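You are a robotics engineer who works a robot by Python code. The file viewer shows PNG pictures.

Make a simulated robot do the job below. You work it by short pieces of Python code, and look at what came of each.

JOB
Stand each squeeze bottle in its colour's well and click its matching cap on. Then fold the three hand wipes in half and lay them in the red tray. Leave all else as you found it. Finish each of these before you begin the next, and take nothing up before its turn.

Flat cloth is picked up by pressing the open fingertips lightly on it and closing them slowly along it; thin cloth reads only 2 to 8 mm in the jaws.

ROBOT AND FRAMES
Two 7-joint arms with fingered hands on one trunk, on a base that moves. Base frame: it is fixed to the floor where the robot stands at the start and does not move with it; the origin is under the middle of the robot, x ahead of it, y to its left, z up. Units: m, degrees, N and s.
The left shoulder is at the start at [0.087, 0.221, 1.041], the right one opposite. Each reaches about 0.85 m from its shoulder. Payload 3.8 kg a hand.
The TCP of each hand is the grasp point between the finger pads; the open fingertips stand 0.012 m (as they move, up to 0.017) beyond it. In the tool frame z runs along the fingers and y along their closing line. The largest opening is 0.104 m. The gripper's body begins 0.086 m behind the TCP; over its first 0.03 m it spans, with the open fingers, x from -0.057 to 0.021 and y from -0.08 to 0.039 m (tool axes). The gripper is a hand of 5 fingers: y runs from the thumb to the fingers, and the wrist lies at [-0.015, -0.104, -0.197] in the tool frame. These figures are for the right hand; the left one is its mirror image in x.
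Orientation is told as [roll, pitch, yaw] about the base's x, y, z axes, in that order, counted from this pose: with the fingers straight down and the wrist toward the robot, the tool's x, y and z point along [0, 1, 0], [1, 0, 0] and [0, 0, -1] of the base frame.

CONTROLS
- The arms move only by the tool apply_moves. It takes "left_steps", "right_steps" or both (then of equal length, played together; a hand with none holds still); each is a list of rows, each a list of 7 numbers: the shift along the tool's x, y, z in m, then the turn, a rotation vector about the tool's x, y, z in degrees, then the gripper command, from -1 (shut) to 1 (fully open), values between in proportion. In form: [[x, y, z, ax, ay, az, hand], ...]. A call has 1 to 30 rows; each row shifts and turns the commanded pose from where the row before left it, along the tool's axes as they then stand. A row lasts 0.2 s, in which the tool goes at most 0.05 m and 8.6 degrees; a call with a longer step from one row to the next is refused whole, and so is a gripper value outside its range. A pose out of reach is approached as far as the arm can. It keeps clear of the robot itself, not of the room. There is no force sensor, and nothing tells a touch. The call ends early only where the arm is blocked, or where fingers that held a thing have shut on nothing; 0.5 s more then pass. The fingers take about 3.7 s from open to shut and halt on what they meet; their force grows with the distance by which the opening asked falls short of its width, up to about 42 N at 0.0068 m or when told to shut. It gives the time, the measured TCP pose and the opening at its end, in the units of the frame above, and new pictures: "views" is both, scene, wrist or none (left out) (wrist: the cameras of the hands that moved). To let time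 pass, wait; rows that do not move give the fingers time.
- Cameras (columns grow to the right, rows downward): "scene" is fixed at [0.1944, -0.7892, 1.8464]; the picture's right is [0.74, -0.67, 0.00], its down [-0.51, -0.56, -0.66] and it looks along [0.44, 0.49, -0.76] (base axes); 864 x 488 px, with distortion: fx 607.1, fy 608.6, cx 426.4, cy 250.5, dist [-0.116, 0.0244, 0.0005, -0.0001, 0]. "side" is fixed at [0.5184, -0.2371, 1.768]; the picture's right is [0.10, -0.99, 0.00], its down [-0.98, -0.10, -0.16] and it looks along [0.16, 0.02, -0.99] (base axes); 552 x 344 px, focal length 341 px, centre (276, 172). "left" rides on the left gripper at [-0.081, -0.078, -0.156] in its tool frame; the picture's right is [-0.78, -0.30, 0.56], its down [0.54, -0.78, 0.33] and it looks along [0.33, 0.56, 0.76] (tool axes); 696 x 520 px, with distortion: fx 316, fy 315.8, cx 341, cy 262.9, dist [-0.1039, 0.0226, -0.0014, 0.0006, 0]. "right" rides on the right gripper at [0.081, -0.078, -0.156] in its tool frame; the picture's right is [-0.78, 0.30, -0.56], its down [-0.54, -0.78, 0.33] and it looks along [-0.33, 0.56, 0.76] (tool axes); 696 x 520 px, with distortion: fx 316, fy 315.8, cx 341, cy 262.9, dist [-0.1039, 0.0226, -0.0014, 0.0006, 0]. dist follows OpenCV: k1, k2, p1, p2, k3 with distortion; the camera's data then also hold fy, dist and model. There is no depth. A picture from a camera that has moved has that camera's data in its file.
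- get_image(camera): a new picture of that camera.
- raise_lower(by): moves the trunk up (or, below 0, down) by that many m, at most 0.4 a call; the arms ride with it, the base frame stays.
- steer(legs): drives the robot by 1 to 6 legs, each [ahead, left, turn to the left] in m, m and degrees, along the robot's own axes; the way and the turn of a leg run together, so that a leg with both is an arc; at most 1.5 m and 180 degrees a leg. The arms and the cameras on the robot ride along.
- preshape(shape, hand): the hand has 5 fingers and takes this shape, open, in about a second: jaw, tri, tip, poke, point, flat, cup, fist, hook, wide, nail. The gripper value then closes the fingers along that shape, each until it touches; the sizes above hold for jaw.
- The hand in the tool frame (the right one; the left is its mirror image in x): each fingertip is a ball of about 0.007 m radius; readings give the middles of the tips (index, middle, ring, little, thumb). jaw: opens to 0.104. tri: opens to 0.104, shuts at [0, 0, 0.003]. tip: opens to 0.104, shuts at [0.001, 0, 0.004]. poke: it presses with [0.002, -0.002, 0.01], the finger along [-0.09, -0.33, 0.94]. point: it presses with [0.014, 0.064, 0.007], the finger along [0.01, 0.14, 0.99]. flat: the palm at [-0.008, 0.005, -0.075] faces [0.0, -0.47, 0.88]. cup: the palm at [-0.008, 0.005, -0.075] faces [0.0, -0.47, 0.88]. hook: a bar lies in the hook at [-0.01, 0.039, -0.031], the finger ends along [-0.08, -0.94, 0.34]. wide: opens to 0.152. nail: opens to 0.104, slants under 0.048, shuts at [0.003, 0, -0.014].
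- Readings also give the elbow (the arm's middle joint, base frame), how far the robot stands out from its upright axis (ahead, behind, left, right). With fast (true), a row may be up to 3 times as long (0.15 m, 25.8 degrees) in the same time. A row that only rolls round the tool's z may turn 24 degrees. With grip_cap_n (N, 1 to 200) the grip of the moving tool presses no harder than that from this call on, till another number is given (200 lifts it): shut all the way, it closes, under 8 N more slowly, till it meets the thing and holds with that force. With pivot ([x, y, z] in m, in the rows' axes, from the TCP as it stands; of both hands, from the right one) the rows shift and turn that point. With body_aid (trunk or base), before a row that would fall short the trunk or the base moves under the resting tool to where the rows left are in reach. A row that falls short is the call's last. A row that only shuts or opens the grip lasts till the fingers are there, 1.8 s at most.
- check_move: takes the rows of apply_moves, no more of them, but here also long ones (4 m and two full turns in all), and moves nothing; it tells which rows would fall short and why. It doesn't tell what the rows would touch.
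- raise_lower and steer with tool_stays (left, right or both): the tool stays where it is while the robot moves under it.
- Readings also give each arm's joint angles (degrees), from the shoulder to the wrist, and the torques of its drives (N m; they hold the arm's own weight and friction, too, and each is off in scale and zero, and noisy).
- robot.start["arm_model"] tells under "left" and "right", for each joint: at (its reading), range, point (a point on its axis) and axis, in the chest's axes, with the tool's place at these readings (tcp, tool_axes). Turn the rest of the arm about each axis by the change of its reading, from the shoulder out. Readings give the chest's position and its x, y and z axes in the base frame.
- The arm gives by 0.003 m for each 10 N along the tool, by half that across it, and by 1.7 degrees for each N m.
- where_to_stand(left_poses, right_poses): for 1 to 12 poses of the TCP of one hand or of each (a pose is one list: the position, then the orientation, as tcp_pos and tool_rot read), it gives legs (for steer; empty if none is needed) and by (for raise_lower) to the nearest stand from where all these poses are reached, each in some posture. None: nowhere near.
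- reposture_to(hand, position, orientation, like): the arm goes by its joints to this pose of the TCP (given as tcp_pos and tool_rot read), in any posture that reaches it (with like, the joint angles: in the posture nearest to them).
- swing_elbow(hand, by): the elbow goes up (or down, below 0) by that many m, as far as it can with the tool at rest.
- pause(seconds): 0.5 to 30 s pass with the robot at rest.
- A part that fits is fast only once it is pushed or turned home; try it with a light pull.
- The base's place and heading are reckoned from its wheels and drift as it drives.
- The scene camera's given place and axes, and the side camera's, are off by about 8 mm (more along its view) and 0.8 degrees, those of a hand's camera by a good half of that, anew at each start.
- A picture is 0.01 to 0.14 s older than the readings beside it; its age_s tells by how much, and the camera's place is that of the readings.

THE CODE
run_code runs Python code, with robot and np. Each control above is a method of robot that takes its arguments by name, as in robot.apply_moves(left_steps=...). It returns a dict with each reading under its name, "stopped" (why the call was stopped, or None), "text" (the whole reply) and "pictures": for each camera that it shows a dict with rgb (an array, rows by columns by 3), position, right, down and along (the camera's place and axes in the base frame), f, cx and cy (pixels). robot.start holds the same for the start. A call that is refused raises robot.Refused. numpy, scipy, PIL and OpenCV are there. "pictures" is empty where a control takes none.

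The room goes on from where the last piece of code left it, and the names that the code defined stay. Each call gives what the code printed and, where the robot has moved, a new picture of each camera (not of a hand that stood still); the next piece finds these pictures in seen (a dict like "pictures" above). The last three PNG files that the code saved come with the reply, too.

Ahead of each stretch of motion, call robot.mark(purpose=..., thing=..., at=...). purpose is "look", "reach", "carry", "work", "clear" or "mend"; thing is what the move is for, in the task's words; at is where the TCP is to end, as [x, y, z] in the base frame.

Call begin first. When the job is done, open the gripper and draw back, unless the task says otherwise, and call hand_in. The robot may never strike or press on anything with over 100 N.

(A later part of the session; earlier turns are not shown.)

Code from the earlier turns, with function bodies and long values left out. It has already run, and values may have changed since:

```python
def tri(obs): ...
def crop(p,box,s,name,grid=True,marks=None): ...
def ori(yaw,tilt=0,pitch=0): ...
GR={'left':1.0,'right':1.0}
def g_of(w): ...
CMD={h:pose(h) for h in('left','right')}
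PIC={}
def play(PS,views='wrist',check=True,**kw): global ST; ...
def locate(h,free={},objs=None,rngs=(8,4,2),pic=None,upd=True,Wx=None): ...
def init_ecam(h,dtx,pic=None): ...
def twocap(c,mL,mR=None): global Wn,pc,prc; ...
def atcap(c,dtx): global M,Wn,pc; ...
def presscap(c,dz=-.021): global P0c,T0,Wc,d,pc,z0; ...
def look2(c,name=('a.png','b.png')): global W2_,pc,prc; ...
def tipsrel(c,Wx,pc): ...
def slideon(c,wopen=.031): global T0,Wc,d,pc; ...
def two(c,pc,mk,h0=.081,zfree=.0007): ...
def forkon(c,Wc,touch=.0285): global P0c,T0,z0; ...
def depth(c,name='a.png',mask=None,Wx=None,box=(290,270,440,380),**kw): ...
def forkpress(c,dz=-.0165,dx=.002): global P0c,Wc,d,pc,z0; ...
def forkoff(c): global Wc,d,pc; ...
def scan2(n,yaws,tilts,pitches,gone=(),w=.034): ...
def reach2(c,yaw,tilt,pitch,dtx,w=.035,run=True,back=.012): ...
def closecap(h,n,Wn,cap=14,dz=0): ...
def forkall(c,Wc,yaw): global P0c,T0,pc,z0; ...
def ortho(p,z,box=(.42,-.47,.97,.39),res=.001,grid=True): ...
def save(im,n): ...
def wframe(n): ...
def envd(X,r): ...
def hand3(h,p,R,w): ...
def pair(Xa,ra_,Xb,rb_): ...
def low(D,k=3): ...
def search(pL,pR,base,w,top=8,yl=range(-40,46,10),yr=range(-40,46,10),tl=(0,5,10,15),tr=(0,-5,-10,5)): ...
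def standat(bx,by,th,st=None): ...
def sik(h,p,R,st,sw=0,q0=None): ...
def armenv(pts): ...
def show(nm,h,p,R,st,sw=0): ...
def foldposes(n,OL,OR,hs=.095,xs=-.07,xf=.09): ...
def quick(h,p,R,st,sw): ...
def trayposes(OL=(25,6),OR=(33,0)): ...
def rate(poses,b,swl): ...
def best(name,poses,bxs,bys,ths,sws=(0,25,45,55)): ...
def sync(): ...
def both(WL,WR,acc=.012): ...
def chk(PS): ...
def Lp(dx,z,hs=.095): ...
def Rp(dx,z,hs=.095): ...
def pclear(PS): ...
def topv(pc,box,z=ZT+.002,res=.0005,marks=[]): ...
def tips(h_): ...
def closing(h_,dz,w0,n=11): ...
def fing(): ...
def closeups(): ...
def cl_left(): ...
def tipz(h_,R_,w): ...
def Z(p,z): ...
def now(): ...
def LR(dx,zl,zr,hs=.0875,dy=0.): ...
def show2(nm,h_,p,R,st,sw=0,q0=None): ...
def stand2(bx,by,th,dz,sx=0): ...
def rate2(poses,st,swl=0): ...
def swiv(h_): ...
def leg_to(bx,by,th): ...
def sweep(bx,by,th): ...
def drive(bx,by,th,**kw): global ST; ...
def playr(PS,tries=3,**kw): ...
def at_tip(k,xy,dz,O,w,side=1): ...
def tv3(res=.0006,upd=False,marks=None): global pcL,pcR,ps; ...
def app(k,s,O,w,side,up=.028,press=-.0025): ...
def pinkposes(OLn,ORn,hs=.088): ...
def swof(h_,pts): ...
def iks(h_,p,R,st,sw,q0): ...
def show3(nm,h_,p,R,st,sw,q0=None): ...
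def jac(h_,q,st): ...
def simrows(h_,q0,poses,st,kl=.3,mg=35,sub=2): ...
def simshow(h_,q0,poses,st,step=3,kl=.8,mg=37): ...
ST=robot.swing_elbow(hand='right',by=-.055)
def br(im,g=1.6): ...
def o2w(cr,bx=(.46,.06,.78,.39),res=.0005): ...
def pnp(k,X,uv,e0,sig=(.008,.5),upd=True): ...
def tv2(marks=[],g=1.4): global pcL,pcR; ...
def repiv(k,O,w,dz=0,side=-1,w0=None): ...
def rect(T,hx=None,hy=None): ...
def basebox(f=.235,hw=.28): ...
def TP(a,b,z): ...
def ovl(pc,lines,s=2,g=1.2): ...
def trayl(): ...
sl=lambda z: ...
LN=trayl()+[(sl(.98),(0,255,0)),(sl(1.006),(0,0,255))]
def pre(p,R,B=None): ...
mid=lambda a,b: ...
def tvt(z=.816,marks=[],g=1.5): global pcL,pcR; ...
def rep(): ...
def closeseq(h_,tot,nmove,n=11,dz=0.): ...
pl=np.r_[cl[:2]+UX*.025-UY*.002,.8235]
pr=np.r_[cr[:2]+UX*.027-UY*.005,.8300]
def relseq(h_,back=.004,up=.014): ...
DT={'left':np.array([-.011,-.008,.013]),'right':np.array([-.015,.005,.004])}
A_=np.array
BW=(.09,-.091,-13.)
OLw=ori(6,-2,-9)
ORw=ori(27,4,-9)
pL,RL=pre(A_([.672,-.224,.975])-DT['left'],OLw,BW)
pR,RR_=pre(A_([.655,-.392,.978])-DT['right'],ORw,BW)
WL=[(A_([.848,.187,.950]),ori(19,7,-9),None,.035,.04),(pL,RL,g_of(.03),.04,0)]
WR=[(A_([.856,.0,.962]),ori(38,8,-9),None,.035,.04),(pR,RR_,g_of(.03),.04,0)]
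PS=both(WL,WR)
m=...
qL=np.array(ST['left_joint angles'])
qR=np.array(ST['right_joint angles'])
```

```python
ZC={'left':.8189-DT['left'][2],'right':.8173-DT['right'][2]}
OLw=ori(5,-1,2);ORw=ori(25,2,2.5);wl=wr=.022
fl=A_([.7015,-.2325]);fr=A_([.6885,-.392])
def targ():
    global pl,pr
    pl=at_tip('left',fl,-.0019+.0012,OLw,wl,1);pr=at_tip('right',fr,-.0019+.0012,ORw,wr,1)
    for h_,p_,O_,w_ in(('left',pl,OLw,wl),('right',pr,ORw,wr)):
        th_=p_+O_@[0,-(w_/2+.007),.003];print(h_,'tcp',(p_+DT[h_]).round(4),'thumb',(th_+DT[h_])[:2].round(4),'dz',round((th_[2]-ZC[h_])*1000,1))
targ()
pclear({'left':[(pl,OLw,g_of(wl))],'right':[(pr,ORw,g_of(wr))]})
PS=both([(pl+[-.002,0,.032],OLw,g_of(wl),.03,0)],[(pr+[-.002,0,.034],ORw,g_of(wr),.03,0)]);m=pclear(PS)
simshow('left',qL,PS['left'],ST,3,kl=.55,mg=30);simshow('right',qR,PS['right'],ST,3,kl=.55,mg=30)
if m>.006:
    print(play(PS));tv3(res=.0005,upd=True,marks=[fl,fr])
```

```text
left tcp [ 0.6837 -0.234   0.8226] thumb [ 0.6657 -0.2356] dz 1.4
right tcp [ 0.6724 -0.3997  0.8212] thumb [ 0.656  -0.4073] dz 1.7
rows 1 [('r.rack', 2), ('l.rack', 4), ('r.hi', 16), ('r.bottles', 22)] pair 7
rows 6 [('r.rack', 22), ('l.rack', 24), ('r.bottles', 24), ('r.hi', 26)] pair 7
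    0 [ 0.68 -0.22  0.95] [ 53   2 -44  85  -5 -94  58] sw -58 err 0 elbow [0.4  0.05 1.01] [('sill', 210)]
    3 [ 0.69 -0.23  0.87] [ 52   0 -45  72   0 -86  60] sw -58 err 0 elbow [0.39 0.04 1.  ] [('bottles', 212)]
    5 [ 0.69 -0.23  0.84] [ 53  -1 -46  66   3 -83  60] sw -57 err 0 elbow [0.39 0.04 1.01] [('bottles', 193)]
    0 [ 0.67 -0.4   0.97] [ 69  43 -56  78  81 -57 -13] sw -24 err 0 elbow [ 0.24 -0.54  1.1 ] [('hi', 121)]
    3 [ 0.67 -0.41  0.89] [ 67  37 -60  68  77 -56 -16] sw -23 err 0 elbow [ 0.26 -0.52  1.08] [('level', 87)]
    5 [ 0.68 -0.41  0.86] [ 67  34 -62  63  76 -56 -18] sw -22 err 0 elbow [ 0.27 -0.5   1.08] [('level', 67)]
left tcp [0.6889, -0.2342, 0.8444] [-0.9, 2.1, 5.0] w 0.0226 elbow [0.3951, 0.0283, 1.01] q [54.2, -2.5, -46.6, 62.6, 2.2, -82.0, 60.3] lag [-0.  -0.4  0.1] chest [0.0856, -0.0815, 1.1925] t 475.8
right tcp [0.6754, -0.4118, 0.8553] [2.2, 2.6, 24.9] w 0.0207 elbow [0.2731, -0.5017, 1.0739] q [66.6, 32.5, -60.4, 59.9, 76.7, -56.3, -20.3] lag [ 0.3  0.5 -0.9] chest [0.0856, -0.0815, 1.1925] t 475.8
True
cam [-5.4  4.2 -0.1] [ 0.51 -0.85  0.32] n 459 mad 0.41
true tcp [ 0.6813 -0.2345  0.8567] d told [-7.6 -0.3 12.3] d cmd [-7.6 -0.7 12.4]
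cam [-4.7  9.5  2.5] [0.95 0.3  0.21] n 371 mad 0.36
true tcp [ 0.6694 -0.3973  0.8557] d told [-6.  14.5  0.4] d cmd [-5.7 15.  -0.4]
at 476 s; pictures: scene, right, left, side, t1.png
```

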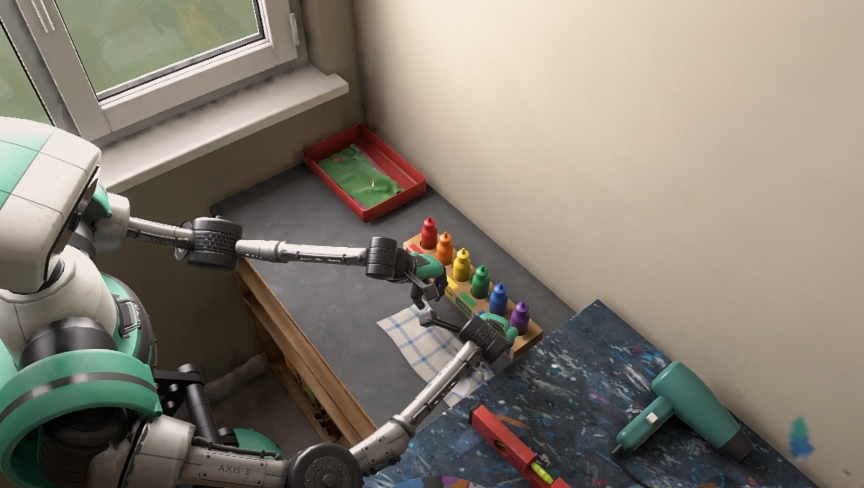

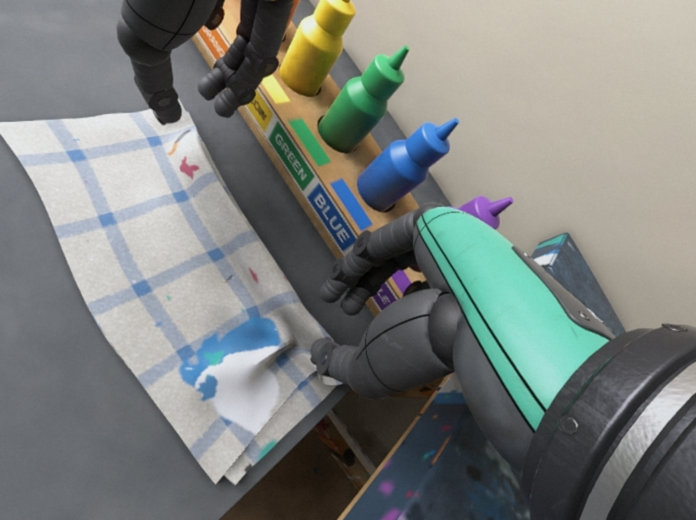

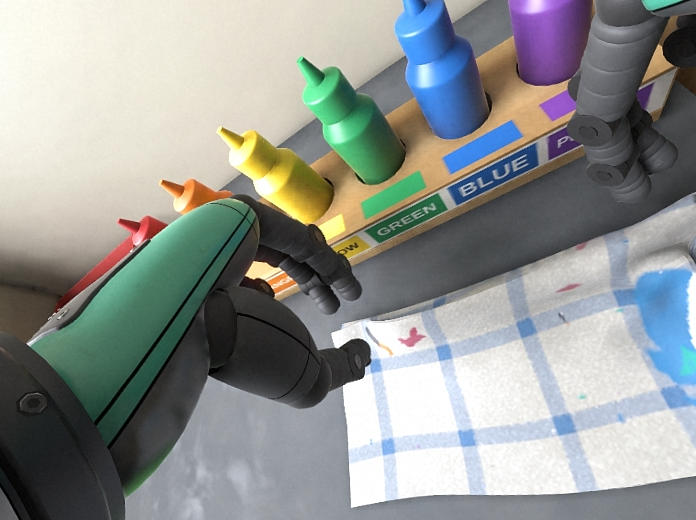

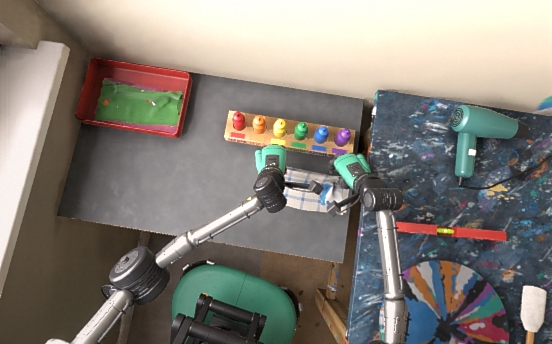

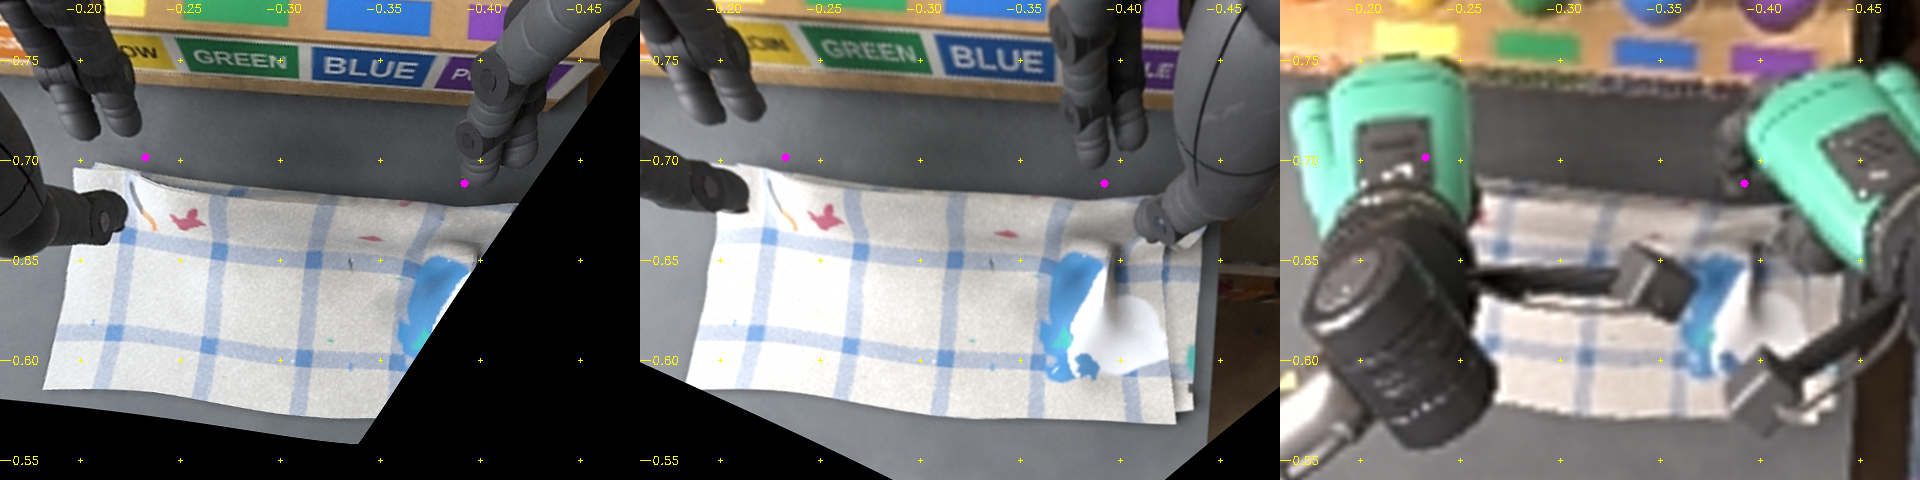

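```python
ZC={'left':.8189-.0123,'right':.8173-.0004}
OLw=ori(5,-1,.8);ORw=ori(25,2,1.5);fr=A_([.688,-.392]);targ()
PS=both([(pl+[0,0,.010],OLw,None,.012,.006),(pl+[0,0,-.0018],None,None,.006,0)],[(pr+[0,0,.012],ORw,None,.012,.006),(pr+[0,0,-.0022],None,None,.006,0)]);m=pclear(PS)
rep()
if m>.001:
    robot.mark(purpose='reach',thing='white hand wipe',at=[float(x) for x in pl+DT['left']])
    playr(PS);rep();closeups()
```

```text
left tcp [ 0.6836 -0.234   0.8223] thumb [ 0.6656 -0.2356] dz 0.6
right tcp [ 0.6718 -0.3997  0.82  ] thumb [ 0.6554 -0.4073] dz 1.0
rows 5 [('r.rack', 2), ('l.rack', 4), ('r.hi', 13), ('r.bottles', 24)] pair 6
left [[-10.0, 18.2, 4.1], [9.7, 17.8, 3.8], [-0.1, -18.9, 2.6]] z-ZC [33.2 33.2 35.9] [17.56, -4.24, 3.31, 6.43, -0.65, 0.32, -0.05]
right [[8.2, 18.1, 3.9], [-9.3, 18.1, 4.3], [-0.3, -18.8, 2.9]] z-ZC [34.  32.9 36.3] [18.05, 2.41, 6.15, 3.4, 0.23, 0.72, 0.01]
left tcp [0.6914, -0.2328, 0.8083] [-1.0, 0.9, 5.0] w 0.0229 elbow [0.388, 0.0269, 1.0031] q [52.3, -2.9, -47.7, 58.5, -0.1, -76.2, 62.3] lag [0.2 0.5 0.1] chest [0.0855, -0.0812, 1.1925] t 477.3
right tcp [0.6777, -0.4137, 0.8185] [1.7, 1.5, 24.9] w 0.0211 elbow [0.2729, -0.4919, 1.06] q [63.6, 30.4, -59.9, 55.6, 76.8, -51.8, -24.5] lag [0.1 1.  0.2] chest [0.0855, -0.0812, 1.1925] t 477.3
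left [[-10.0, 18.2, 4.1], [9.7, 17.8, 3.8], [-0.1, -18.9, 2.6]] z-ZC [-2.5 -2.5 -0.6] [17.23, -4.78, 3.33, 5.68, -0.39, 0.41, -0.16]
right [[8.2, 18.1, 3.9], [-9.3, 18.1, 4.3], [-0.3, -18.8, 2.9]] z-ZC [-2.5 -3.4 -0.8] [17.0, 2.46, 5.38, 3.36, 0.33, 0.53, 0.01]
at 477 s; pictures: scene, right, left, side, c1.png
```

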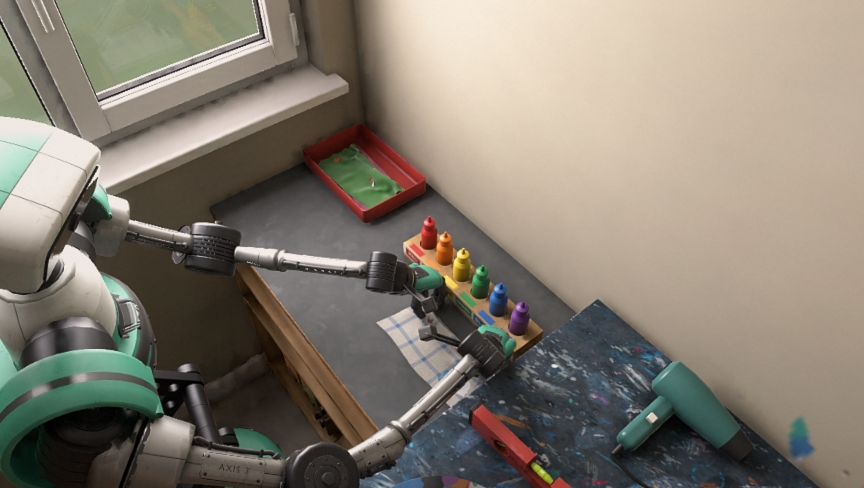

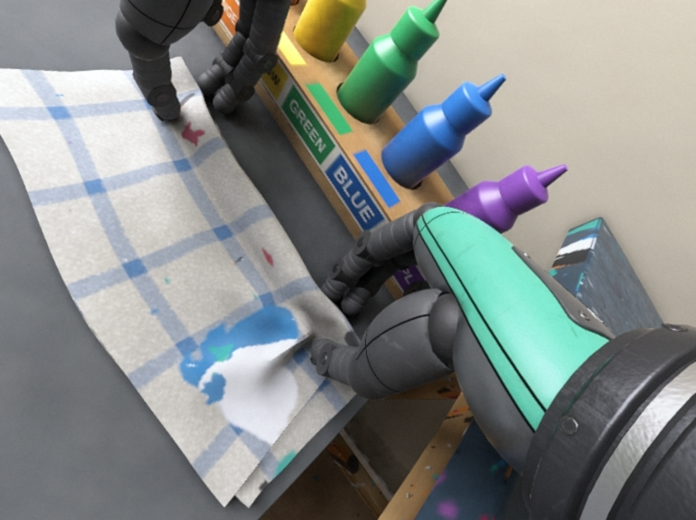

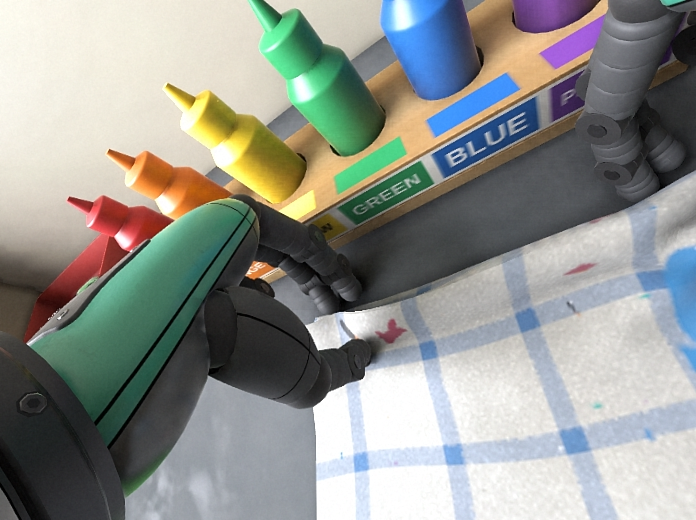

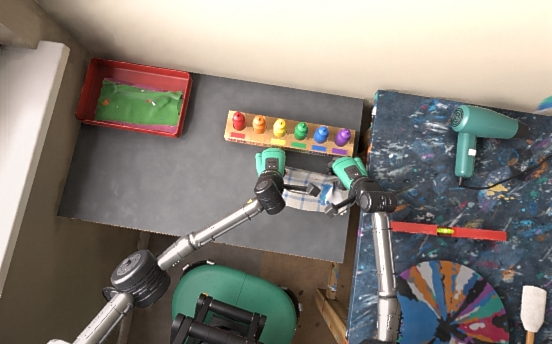

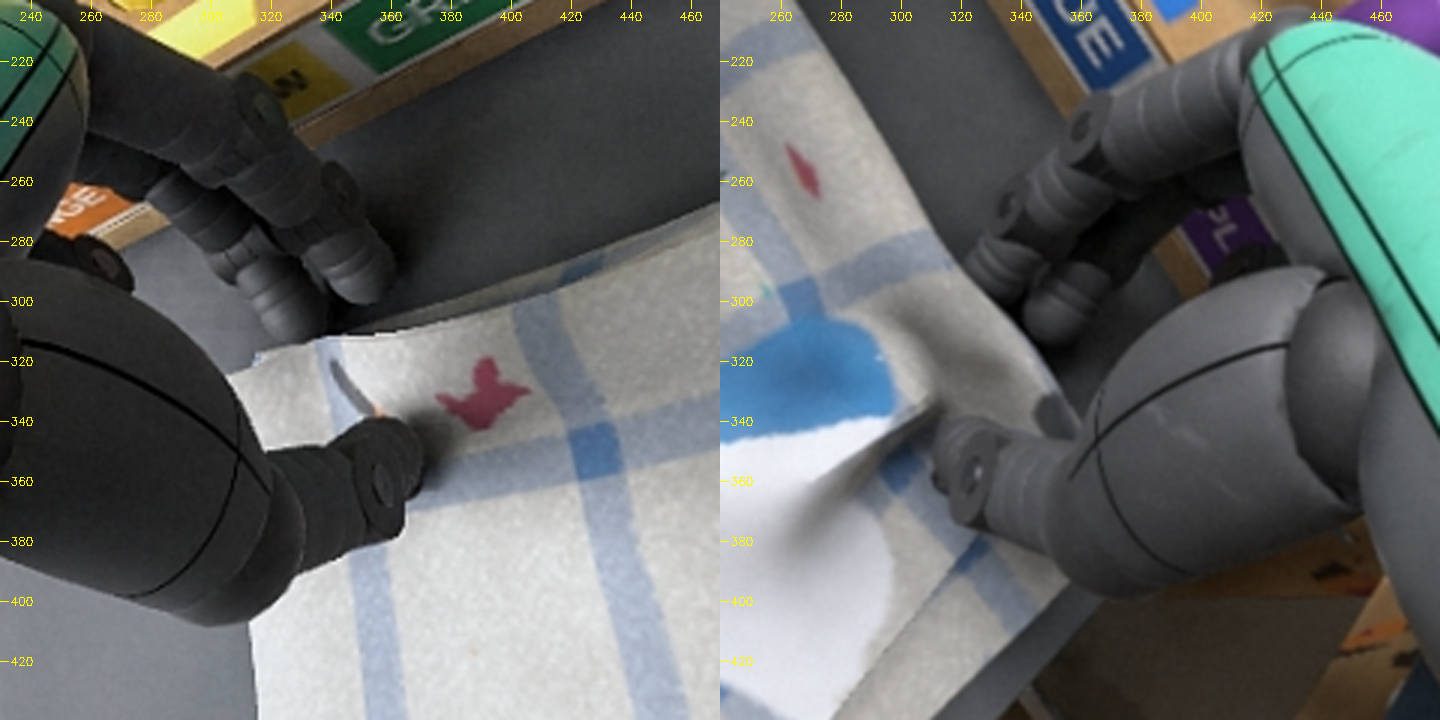

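```python
PS={h_:[(CMD[h_][0]+[0,0,-.002],CMD[h_][1],GR[h_])]*2 for h_ in('left','right')}
playr(PS);rep()
```

```text
left tcp [0.6912, -0.2326, 0.8088] [-1.1, 0.9, 5.0] w 0.0207 elbow [0.388, 0.0269, 1.0031] q [52.3, -2.9, -47.7, 58.5, -0.1, -76.2, 62.2] lag [-0.   0.7  2.6] chest [0.0846, -0.0806, 1.1923] t 477.9
right tcp [0.6778, -0.414, 0.8182] [1.7, 1.5, 24.9] w 0.0218 elbow [0.274, -0.491, 1.0591] q [63.6, 30.2, -59.8, 55.2, 76.9, -51.7, -24.7] lag [0.2 0.7 1.9] chest [0.0846, -0.0806, 1.1923] t 477.9
left [[-10.0, 18.2, 4.1], [9.7, 17.8, 3.8], [-0.1, -18.9, 2.6]] z-ZC [-2.  -2.1 -0.1] [15.87, -4.6, 3.29, 5.36, -0.23, 0.12, -0.16]
right [[8.2, 18.1, 3.9], [-9.3, 18.1, 4.3], [-0.3, -18.8, 2.9]] z-ZC [-2.8 -3.7 -1.1] [14.94, 2.16, 4.58, 3.14, 0.33, 0.4, 0.03]
at 478 s; pictures: scene, side
```

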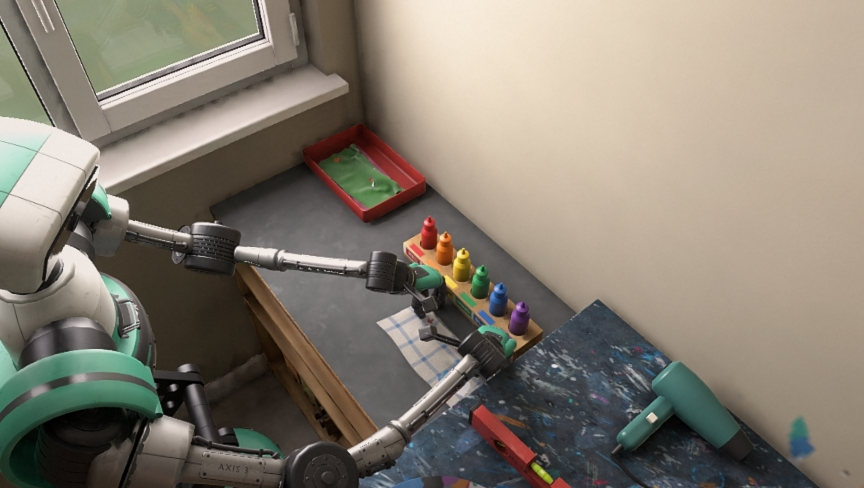

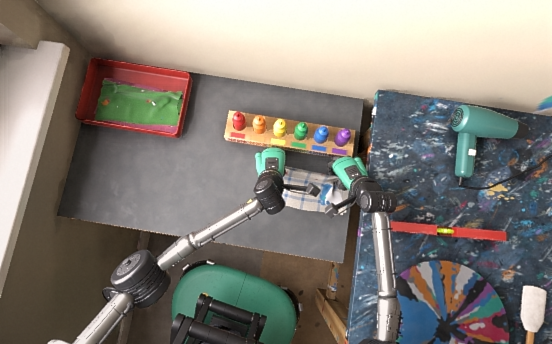

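```python
PS={'left':closeseq('left',-.007,4,n=9,dz=.0003),'right':closeseq('right',-.007,4,n=9,dz=0)}
playr(PS);rep();closeups()
```

```text
left tcp [0.6843, -0.2362, 0.8096] [-1.3, 0.8, 4.9] w 0.0 elbow [0.3859, 0.029, 0.999] q [51.3, -2.7, -48.0, 60.6, -0.6, -77.1, 62.8] lag [ 0.  -2.3  3.1] chest [0.0848, -0.081, 1.1923] t 480.1
right tcp [0.6713, -0.4167, 0.818] [1.8, 1.4, 24.9] w 0.0 elbow [0.267, -0.4971, 1.0579] q [62.8, 31.8, -59.7, 57.6, 76.8, -51.7, -23.9] lag [0.1 0.9 1.7] chest [0.0848, -0.081, 1.1923] t 480.1
left [[-10.4, 3.2, 3.1], [7.6, 7.7, 3.9], [0.6, -2.3, 3.5]] z-ZC [ 0.1 -1.2 -0.5] [14.48, -2.33, 3.38, 4.16, -0.48, -0.6, -0.28]
right [[10.4, 4.0, 4.7], [-8.4, 2.6, 4.0], [1.4, -8.9, 2.3]] z-ZC [-3.4 -3.2 -0.9] [15.31, 3.37, 4.95, 2.24, -0.06, 0.39, -0.11]
at 480 s; pictures: scene, right, left, side, c1.png
```

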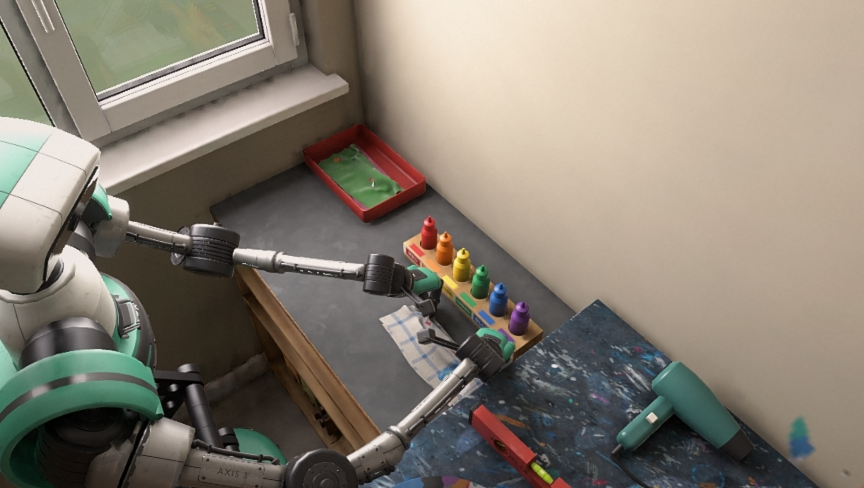

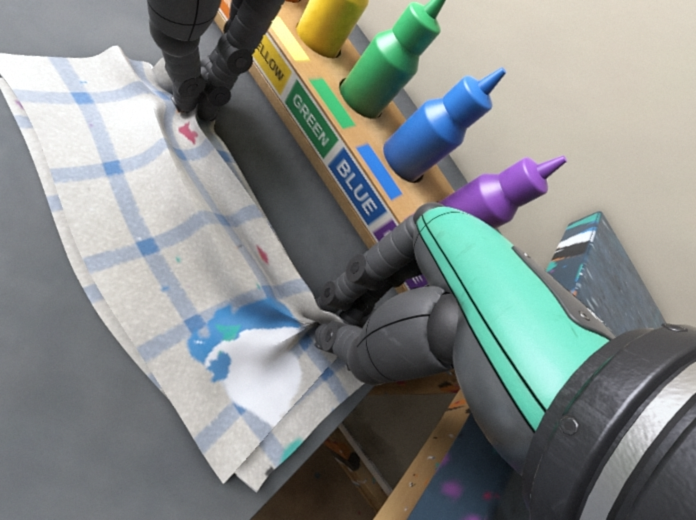

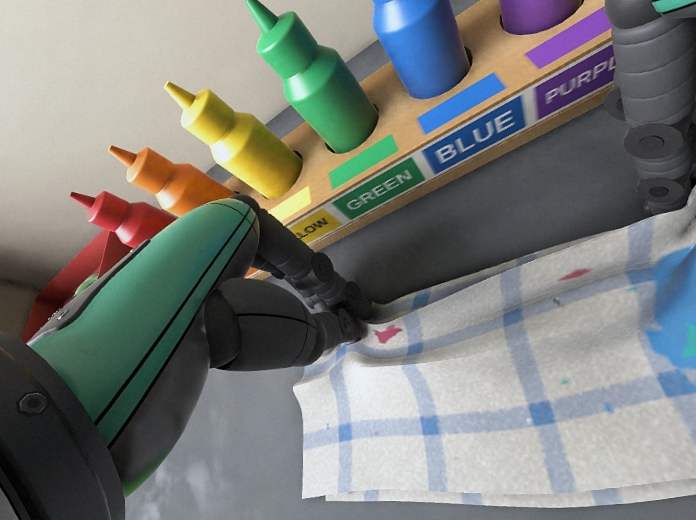

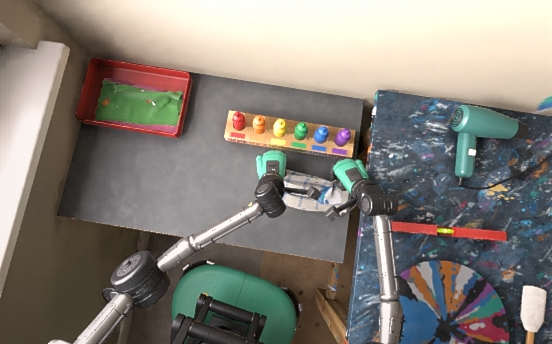

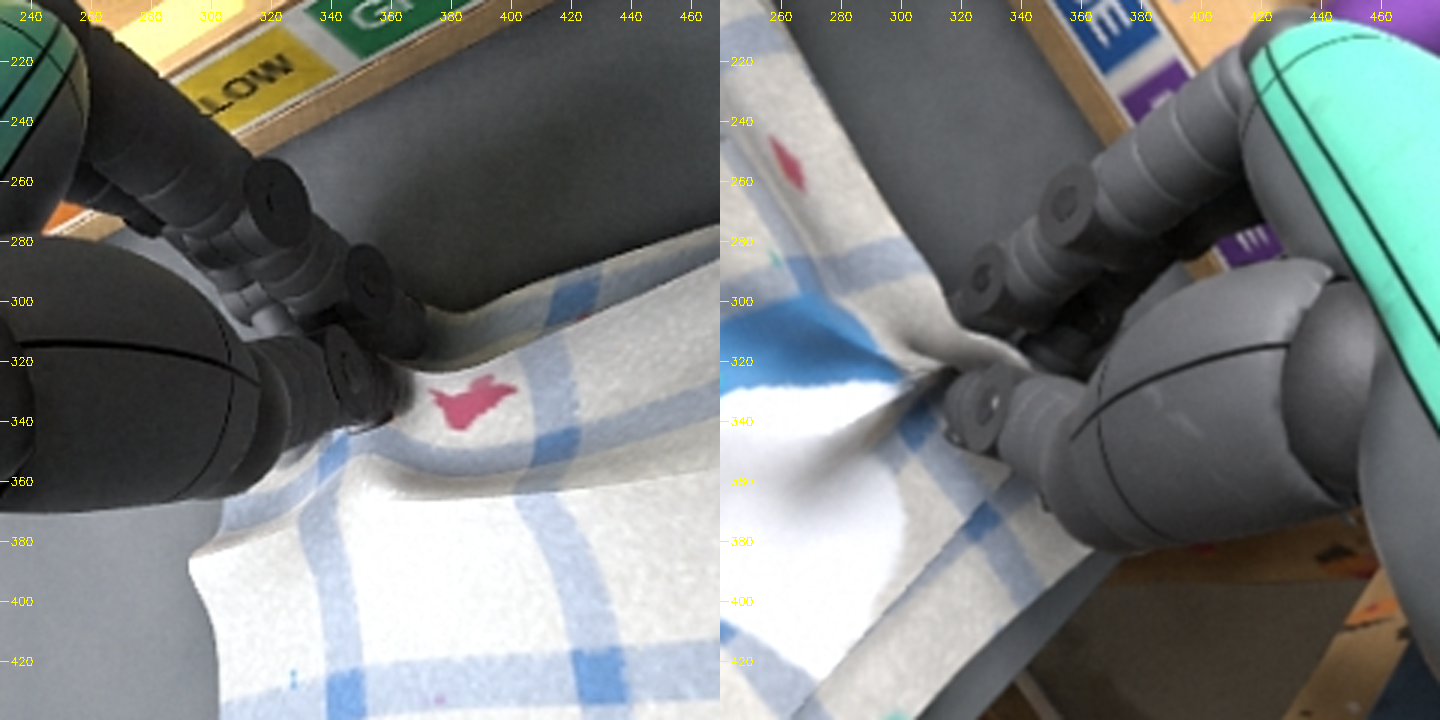

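```python
gl0,gr0=CMD['left'][0].copy(),CMD['right'][0].copy()
WL=[(gl0+[-.004,.001,.018],None,None,.010,.01),(gl0+[-.016,.006,.045],None,None,.018,0)]
WR=[(gr0+[-.003,.002,.018],None,None,.010,.01),(gr0+[-.012,.008,.045],None,None,.018,0)]
PS=both(WL,WR);pclear(PS)
robot.mark(purpose='carry',thing='white hand wipe',at=[float(x) for x in TP(.04,.08,.84)])
playr(PS);rep();closeups()
```

```text
rows 5 [('r.rack', 11), ('r.hi', 13), ('l.rack', 15), ('r.level', 24)] pair 5
left tcp [0.6683, -0.2283, 0.8518] [-1.2, 0.9, 5.0] w 0.0 elbow [0.3872, 0.042, 0.994] q [50.4, -0.1, -46.8, 71.8, 0.1, -86.0, 61.3] lag [ 0.  -0.4  0.3] chest [0.0856, -0.0812, 1.1926] t 481.6
right tcp [0.6596, -0.4081, 0.8603] [1.9, 1.6, 24.9] w 0.0 elbow [0.2549, -0.5191, 1.0729] q [64.9, 37.2, -61.1, 68.2, 76.0, -55.1, -16.1] lag [ 0.4  1.5 -1. ] chest [0.0856, -0.0812, 1.1926] t 481.6
left [[-10.4, 3.2, 3.1], [7.6, 7.7, 3.9], [0.6, -2.3, 3.5]] z-ZC [42.3 41.  41.7] [17.17, -2.69, 4.37, 5.18, -1.02, -0.4, -0.27]
right [[10.4, 4.0, 4.7], [-9.0, 1.6, 2.9], [1.3, -5.6, 1.9]] z-ZC [38.9 40.2 41.7] [17.53, 4.52, 7.25, 1.4, -0.32, 0.48, -0.23]
at 482 s; pictures: scene, right, left, side, c1.png
```

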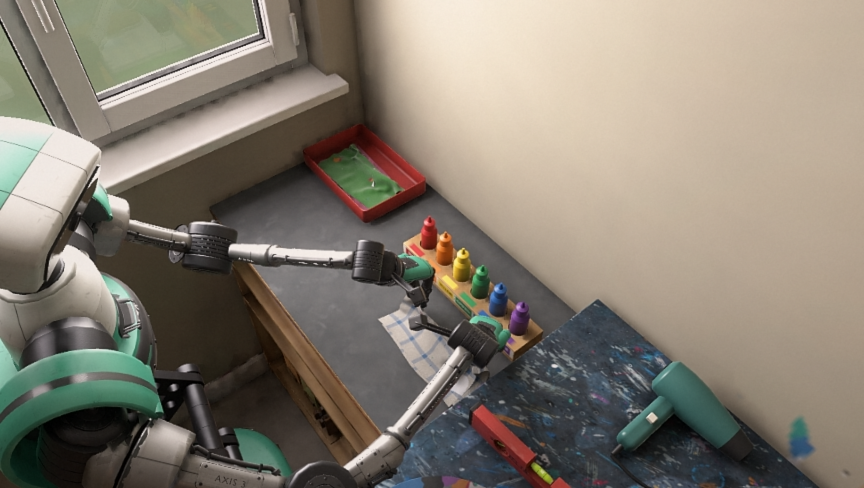

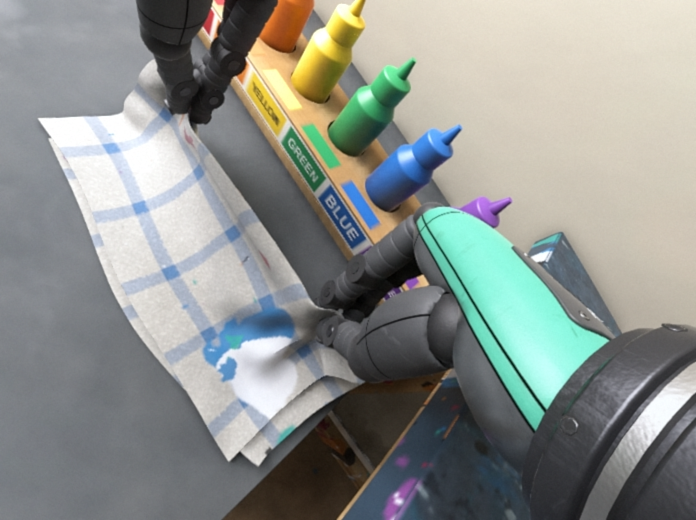

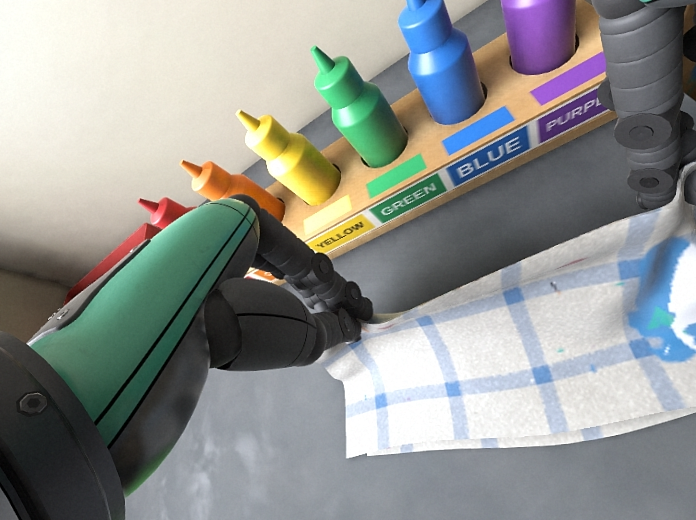

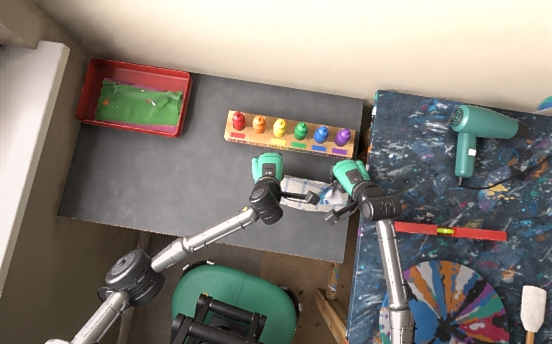

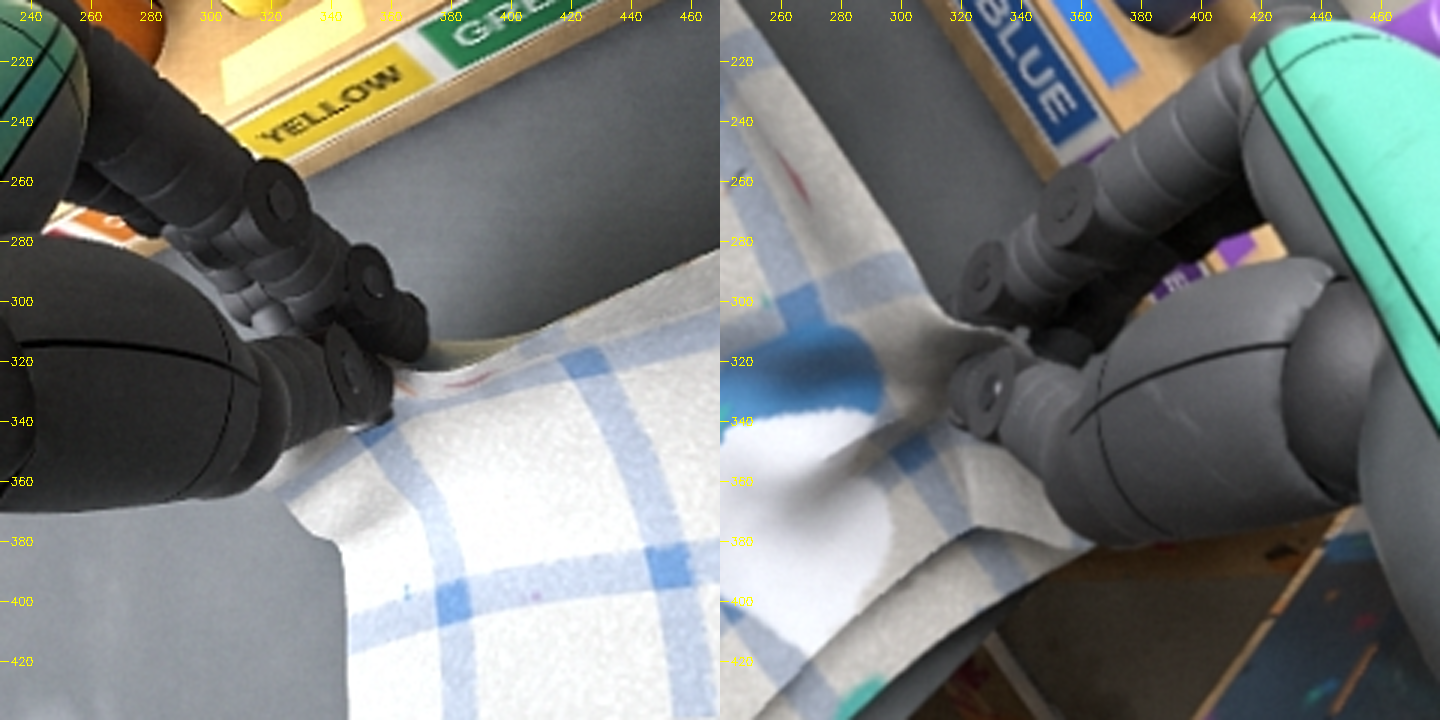

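```python
cl,cr=CMD['left'][0],CMD['right'][0]
OL_=ori(0,-1,0);OR_=ori(22,6,0)
WL=[(cl+[-.002,.045,.072],OL_,None,.025,0)];WR=[(cr+[-.006,.045,.076],OR_,None,.025,0)]
PS=both(WL,WR);m=pclear(PS)
if m>.004:
    playr(PS);print(swiv('left'));closeups()
    BG=(.040,-.1035,11.);sweep(*BG)
```

```text
rows 6 [('r.hi', 35), ('r.bottles', 42), ('r.rack', 44), ('l.rack', 52)] pair 5
left tcp [0.666, -0.1838, 0.9232] [-1.3, 0.0, 0.1] w 0.0 elbow [0.4111, 0.0961, 1.0098] q [54.2, 11.4, -47.5, 88.2, 11.5, -93.6, 56.9] lag [-0.3 -0.9 -0.3] chest [0.0856, -0.081, 1.1921] t 483.3
right tcp [0.6538, -0.3625, 0.9358] [5.9, -0.1, 22.0] w 0.0 elbow [0.2562, -0.5268, 1.09] q [68.7, 39.0, -59.1, 79.1, 74.6, -61.2, -1.9] lag [ 0.6  2.1 -1.5] chest [0.0856, -0.081, 1.1921] t 483.3
(-49.7, [('sill', 163), ('lwall', 218)])
left [0.606 0.048 0.921] elbow [0.253 0.204 1.01 ]
right [ 0.669 -0.12   0.932] elbow [ 0.369 -0.428  1.091]
[('r.bottles', 51), ('l.bottles', 63), ('larm.sill', 67), ('r.rack', 90)]
at 484 s; pictures: scene, right, left, side, c1.png
```

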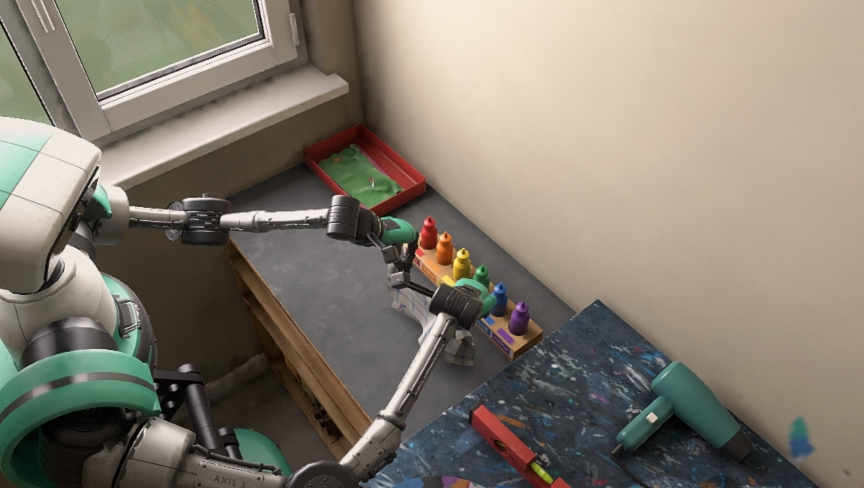

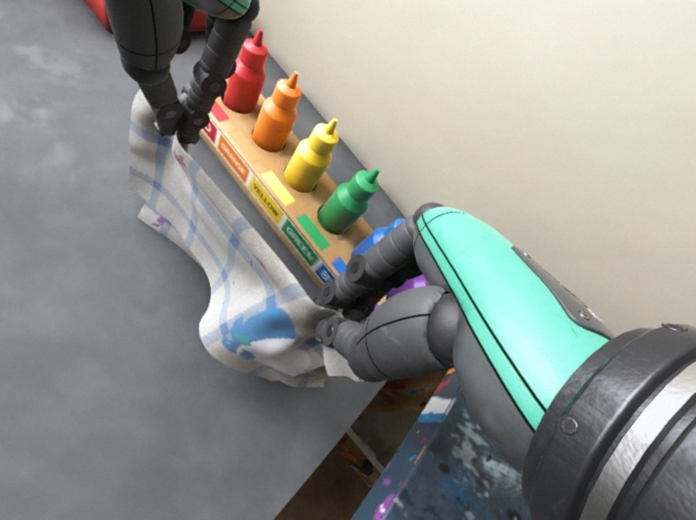

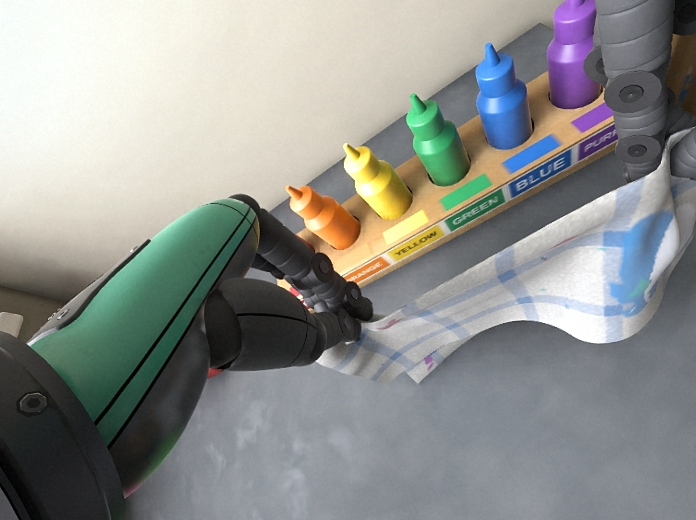

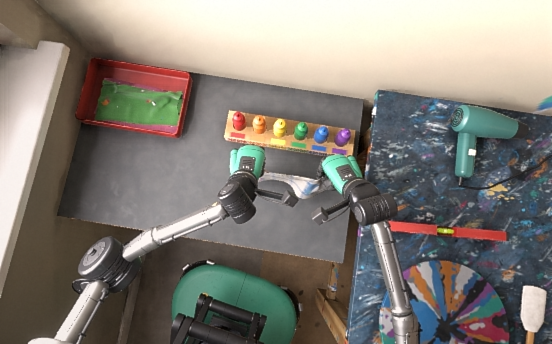

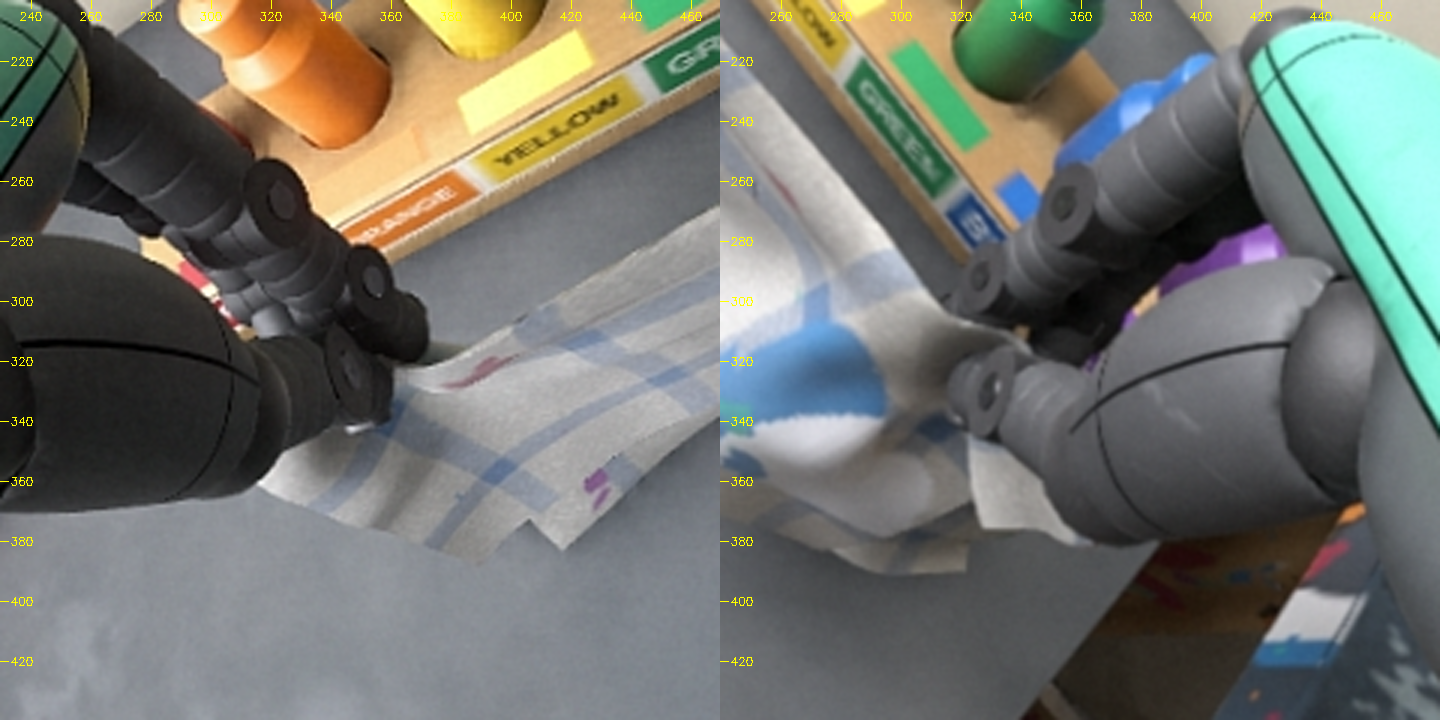

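```python
pcL,_,_=locate('left',upd=True);pcR,_,_=locate('right',upd=True)
save(np.hstack([crop(PIC['left'],(300,300,470,420),5,'a.png'),crop(PIC['right'],(90,130,260,250),5,'a.png')]),'a.png')
print(tri([(pcL,(390,387)),(pcR,(131,193))]),tri([(pcL,(417,383)),(pcR,(138,216))]))
```

```text
cam [-4.3  4.1 -1.6] [ 0.31 -0.74  0.3 ] n 410 mad 0.34
true tcp [ 0.6583 -0.1844  0.9336] d told [-7.7 -0.6 10.4] d cmd [-8.  -1.5 10.1]
cam [-4.5 10.6  4.4] [ 0.58  0.45 -0.41] n 344 mad 0.29
true tcp [ 0.6473 -0.3488  0.9382] d told [-6.5 13.7  2.4] d cmd [-5.9 15.8  0.9]
(array([ 0.6412, -0.1494,  0.8177]), [array([ 0.2, -2. ]), array([-2.,  0.])]) (array([ 0.6348, -0.1711,  0.8132]), [array([ 0. , -0.7]), array([-0.7,  0.1])])
at 484 s; pictures: a.png
```

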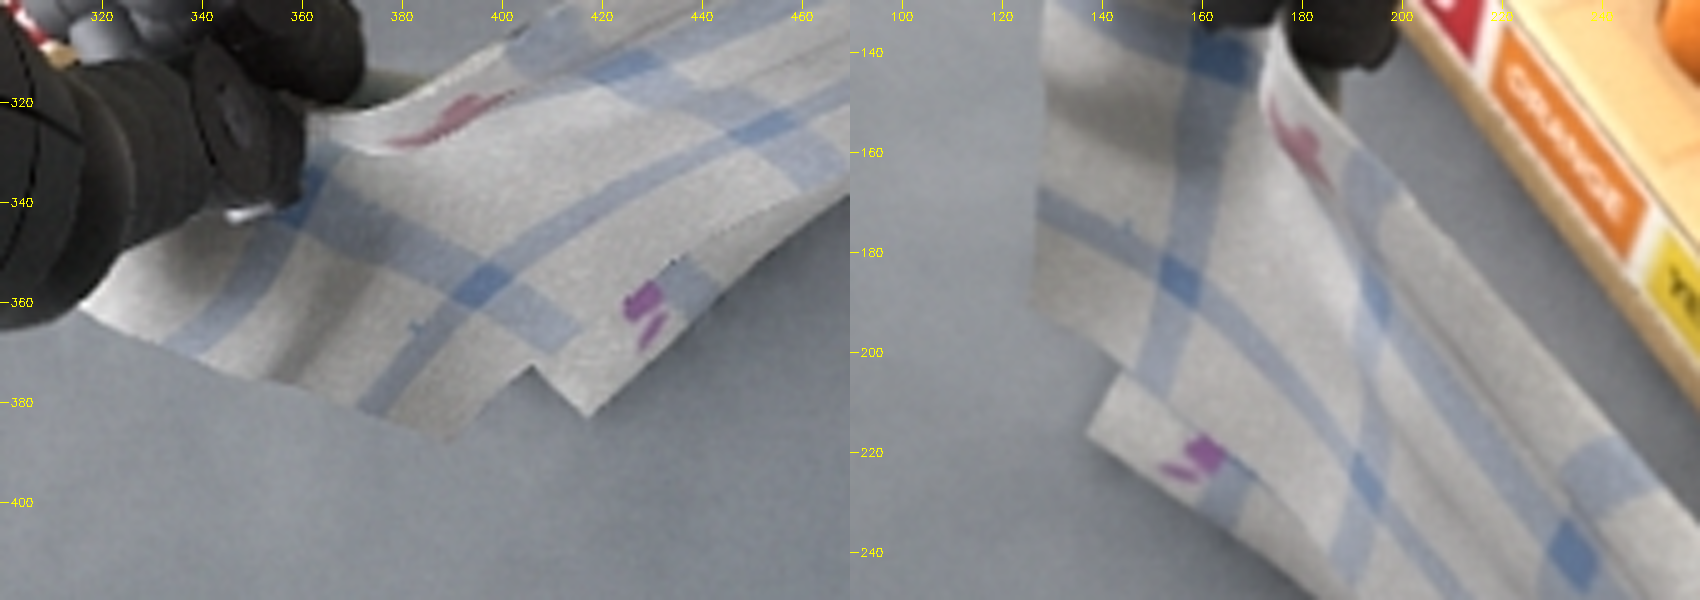

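```python
robot.mark(purpose='carry',thing='white hand wipe',at=[float(x) for x in TP(.04,.083,.84)])
drive(*BG);print(swiv('left'))
for k in('left','right'):
    PIC[k]=robot.get_image(camera=k)['pictures'][k]
DT={'left':A_([-.007,-.004,.011]),'right':A_([-.010,.010,.003])}
for k in('left','right'): init_ecam(k,DT[k])
pcL,_,_=locate('left',upd=True);pcR,_,_=locate('right',upd=True)
save(ovl(pcL,LN),'a.png')
```

```text
leg [-0.05 -0.01 24.3 ]
None [0.0404, -0.0993, 11.5]
left tcp [0.6012, 0.059, 0.9246] [-1.1, 0.1, 24.9] w 0.0 elbow [0.251, 0.207, 1.01] q [54.2, 11.6, -47.5, 88.9, 11.6, -94.1, 56.8] lag [0. 0. 0.] chest [0.0349, -0.0925, 1.1924] t 486.3
right tcp [0.665, -0.1079, 0.9357] [6.0, -0.1, 47.0] w 0.0 elbow [0.3719, -0.428, 1.0909] q [68.5, 39.6, -59.0, 80.2, 74.5, -61.3, -1.3] lag [0. 0. 0.] chest [0.0349, -0.0925, 1.1924] t 486.3
(-49.6, [('sill', 63), ('lwall', 118)])
cam [-4.1 -0.2 -1.7] [ 0.5  -0.5   0.13] n 46 mad 0.09
true tcp [0.5962 0.0527 0.9351] d told [-5.  -6.3 10.5] d cmd [-5.  -6.3 10.5]
cam [-5.6  5.3  1. ] [ 0.5   0.36 -0.49] n 141 mad 0.25
true tcp [ 0.6565 -0.0988  0.9341] d told [-8.5  9.1 -1.6] d cmd [-8.5  9.1 -1.6]
at 487 s; pictures: scene, right, left, side, a.png
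```

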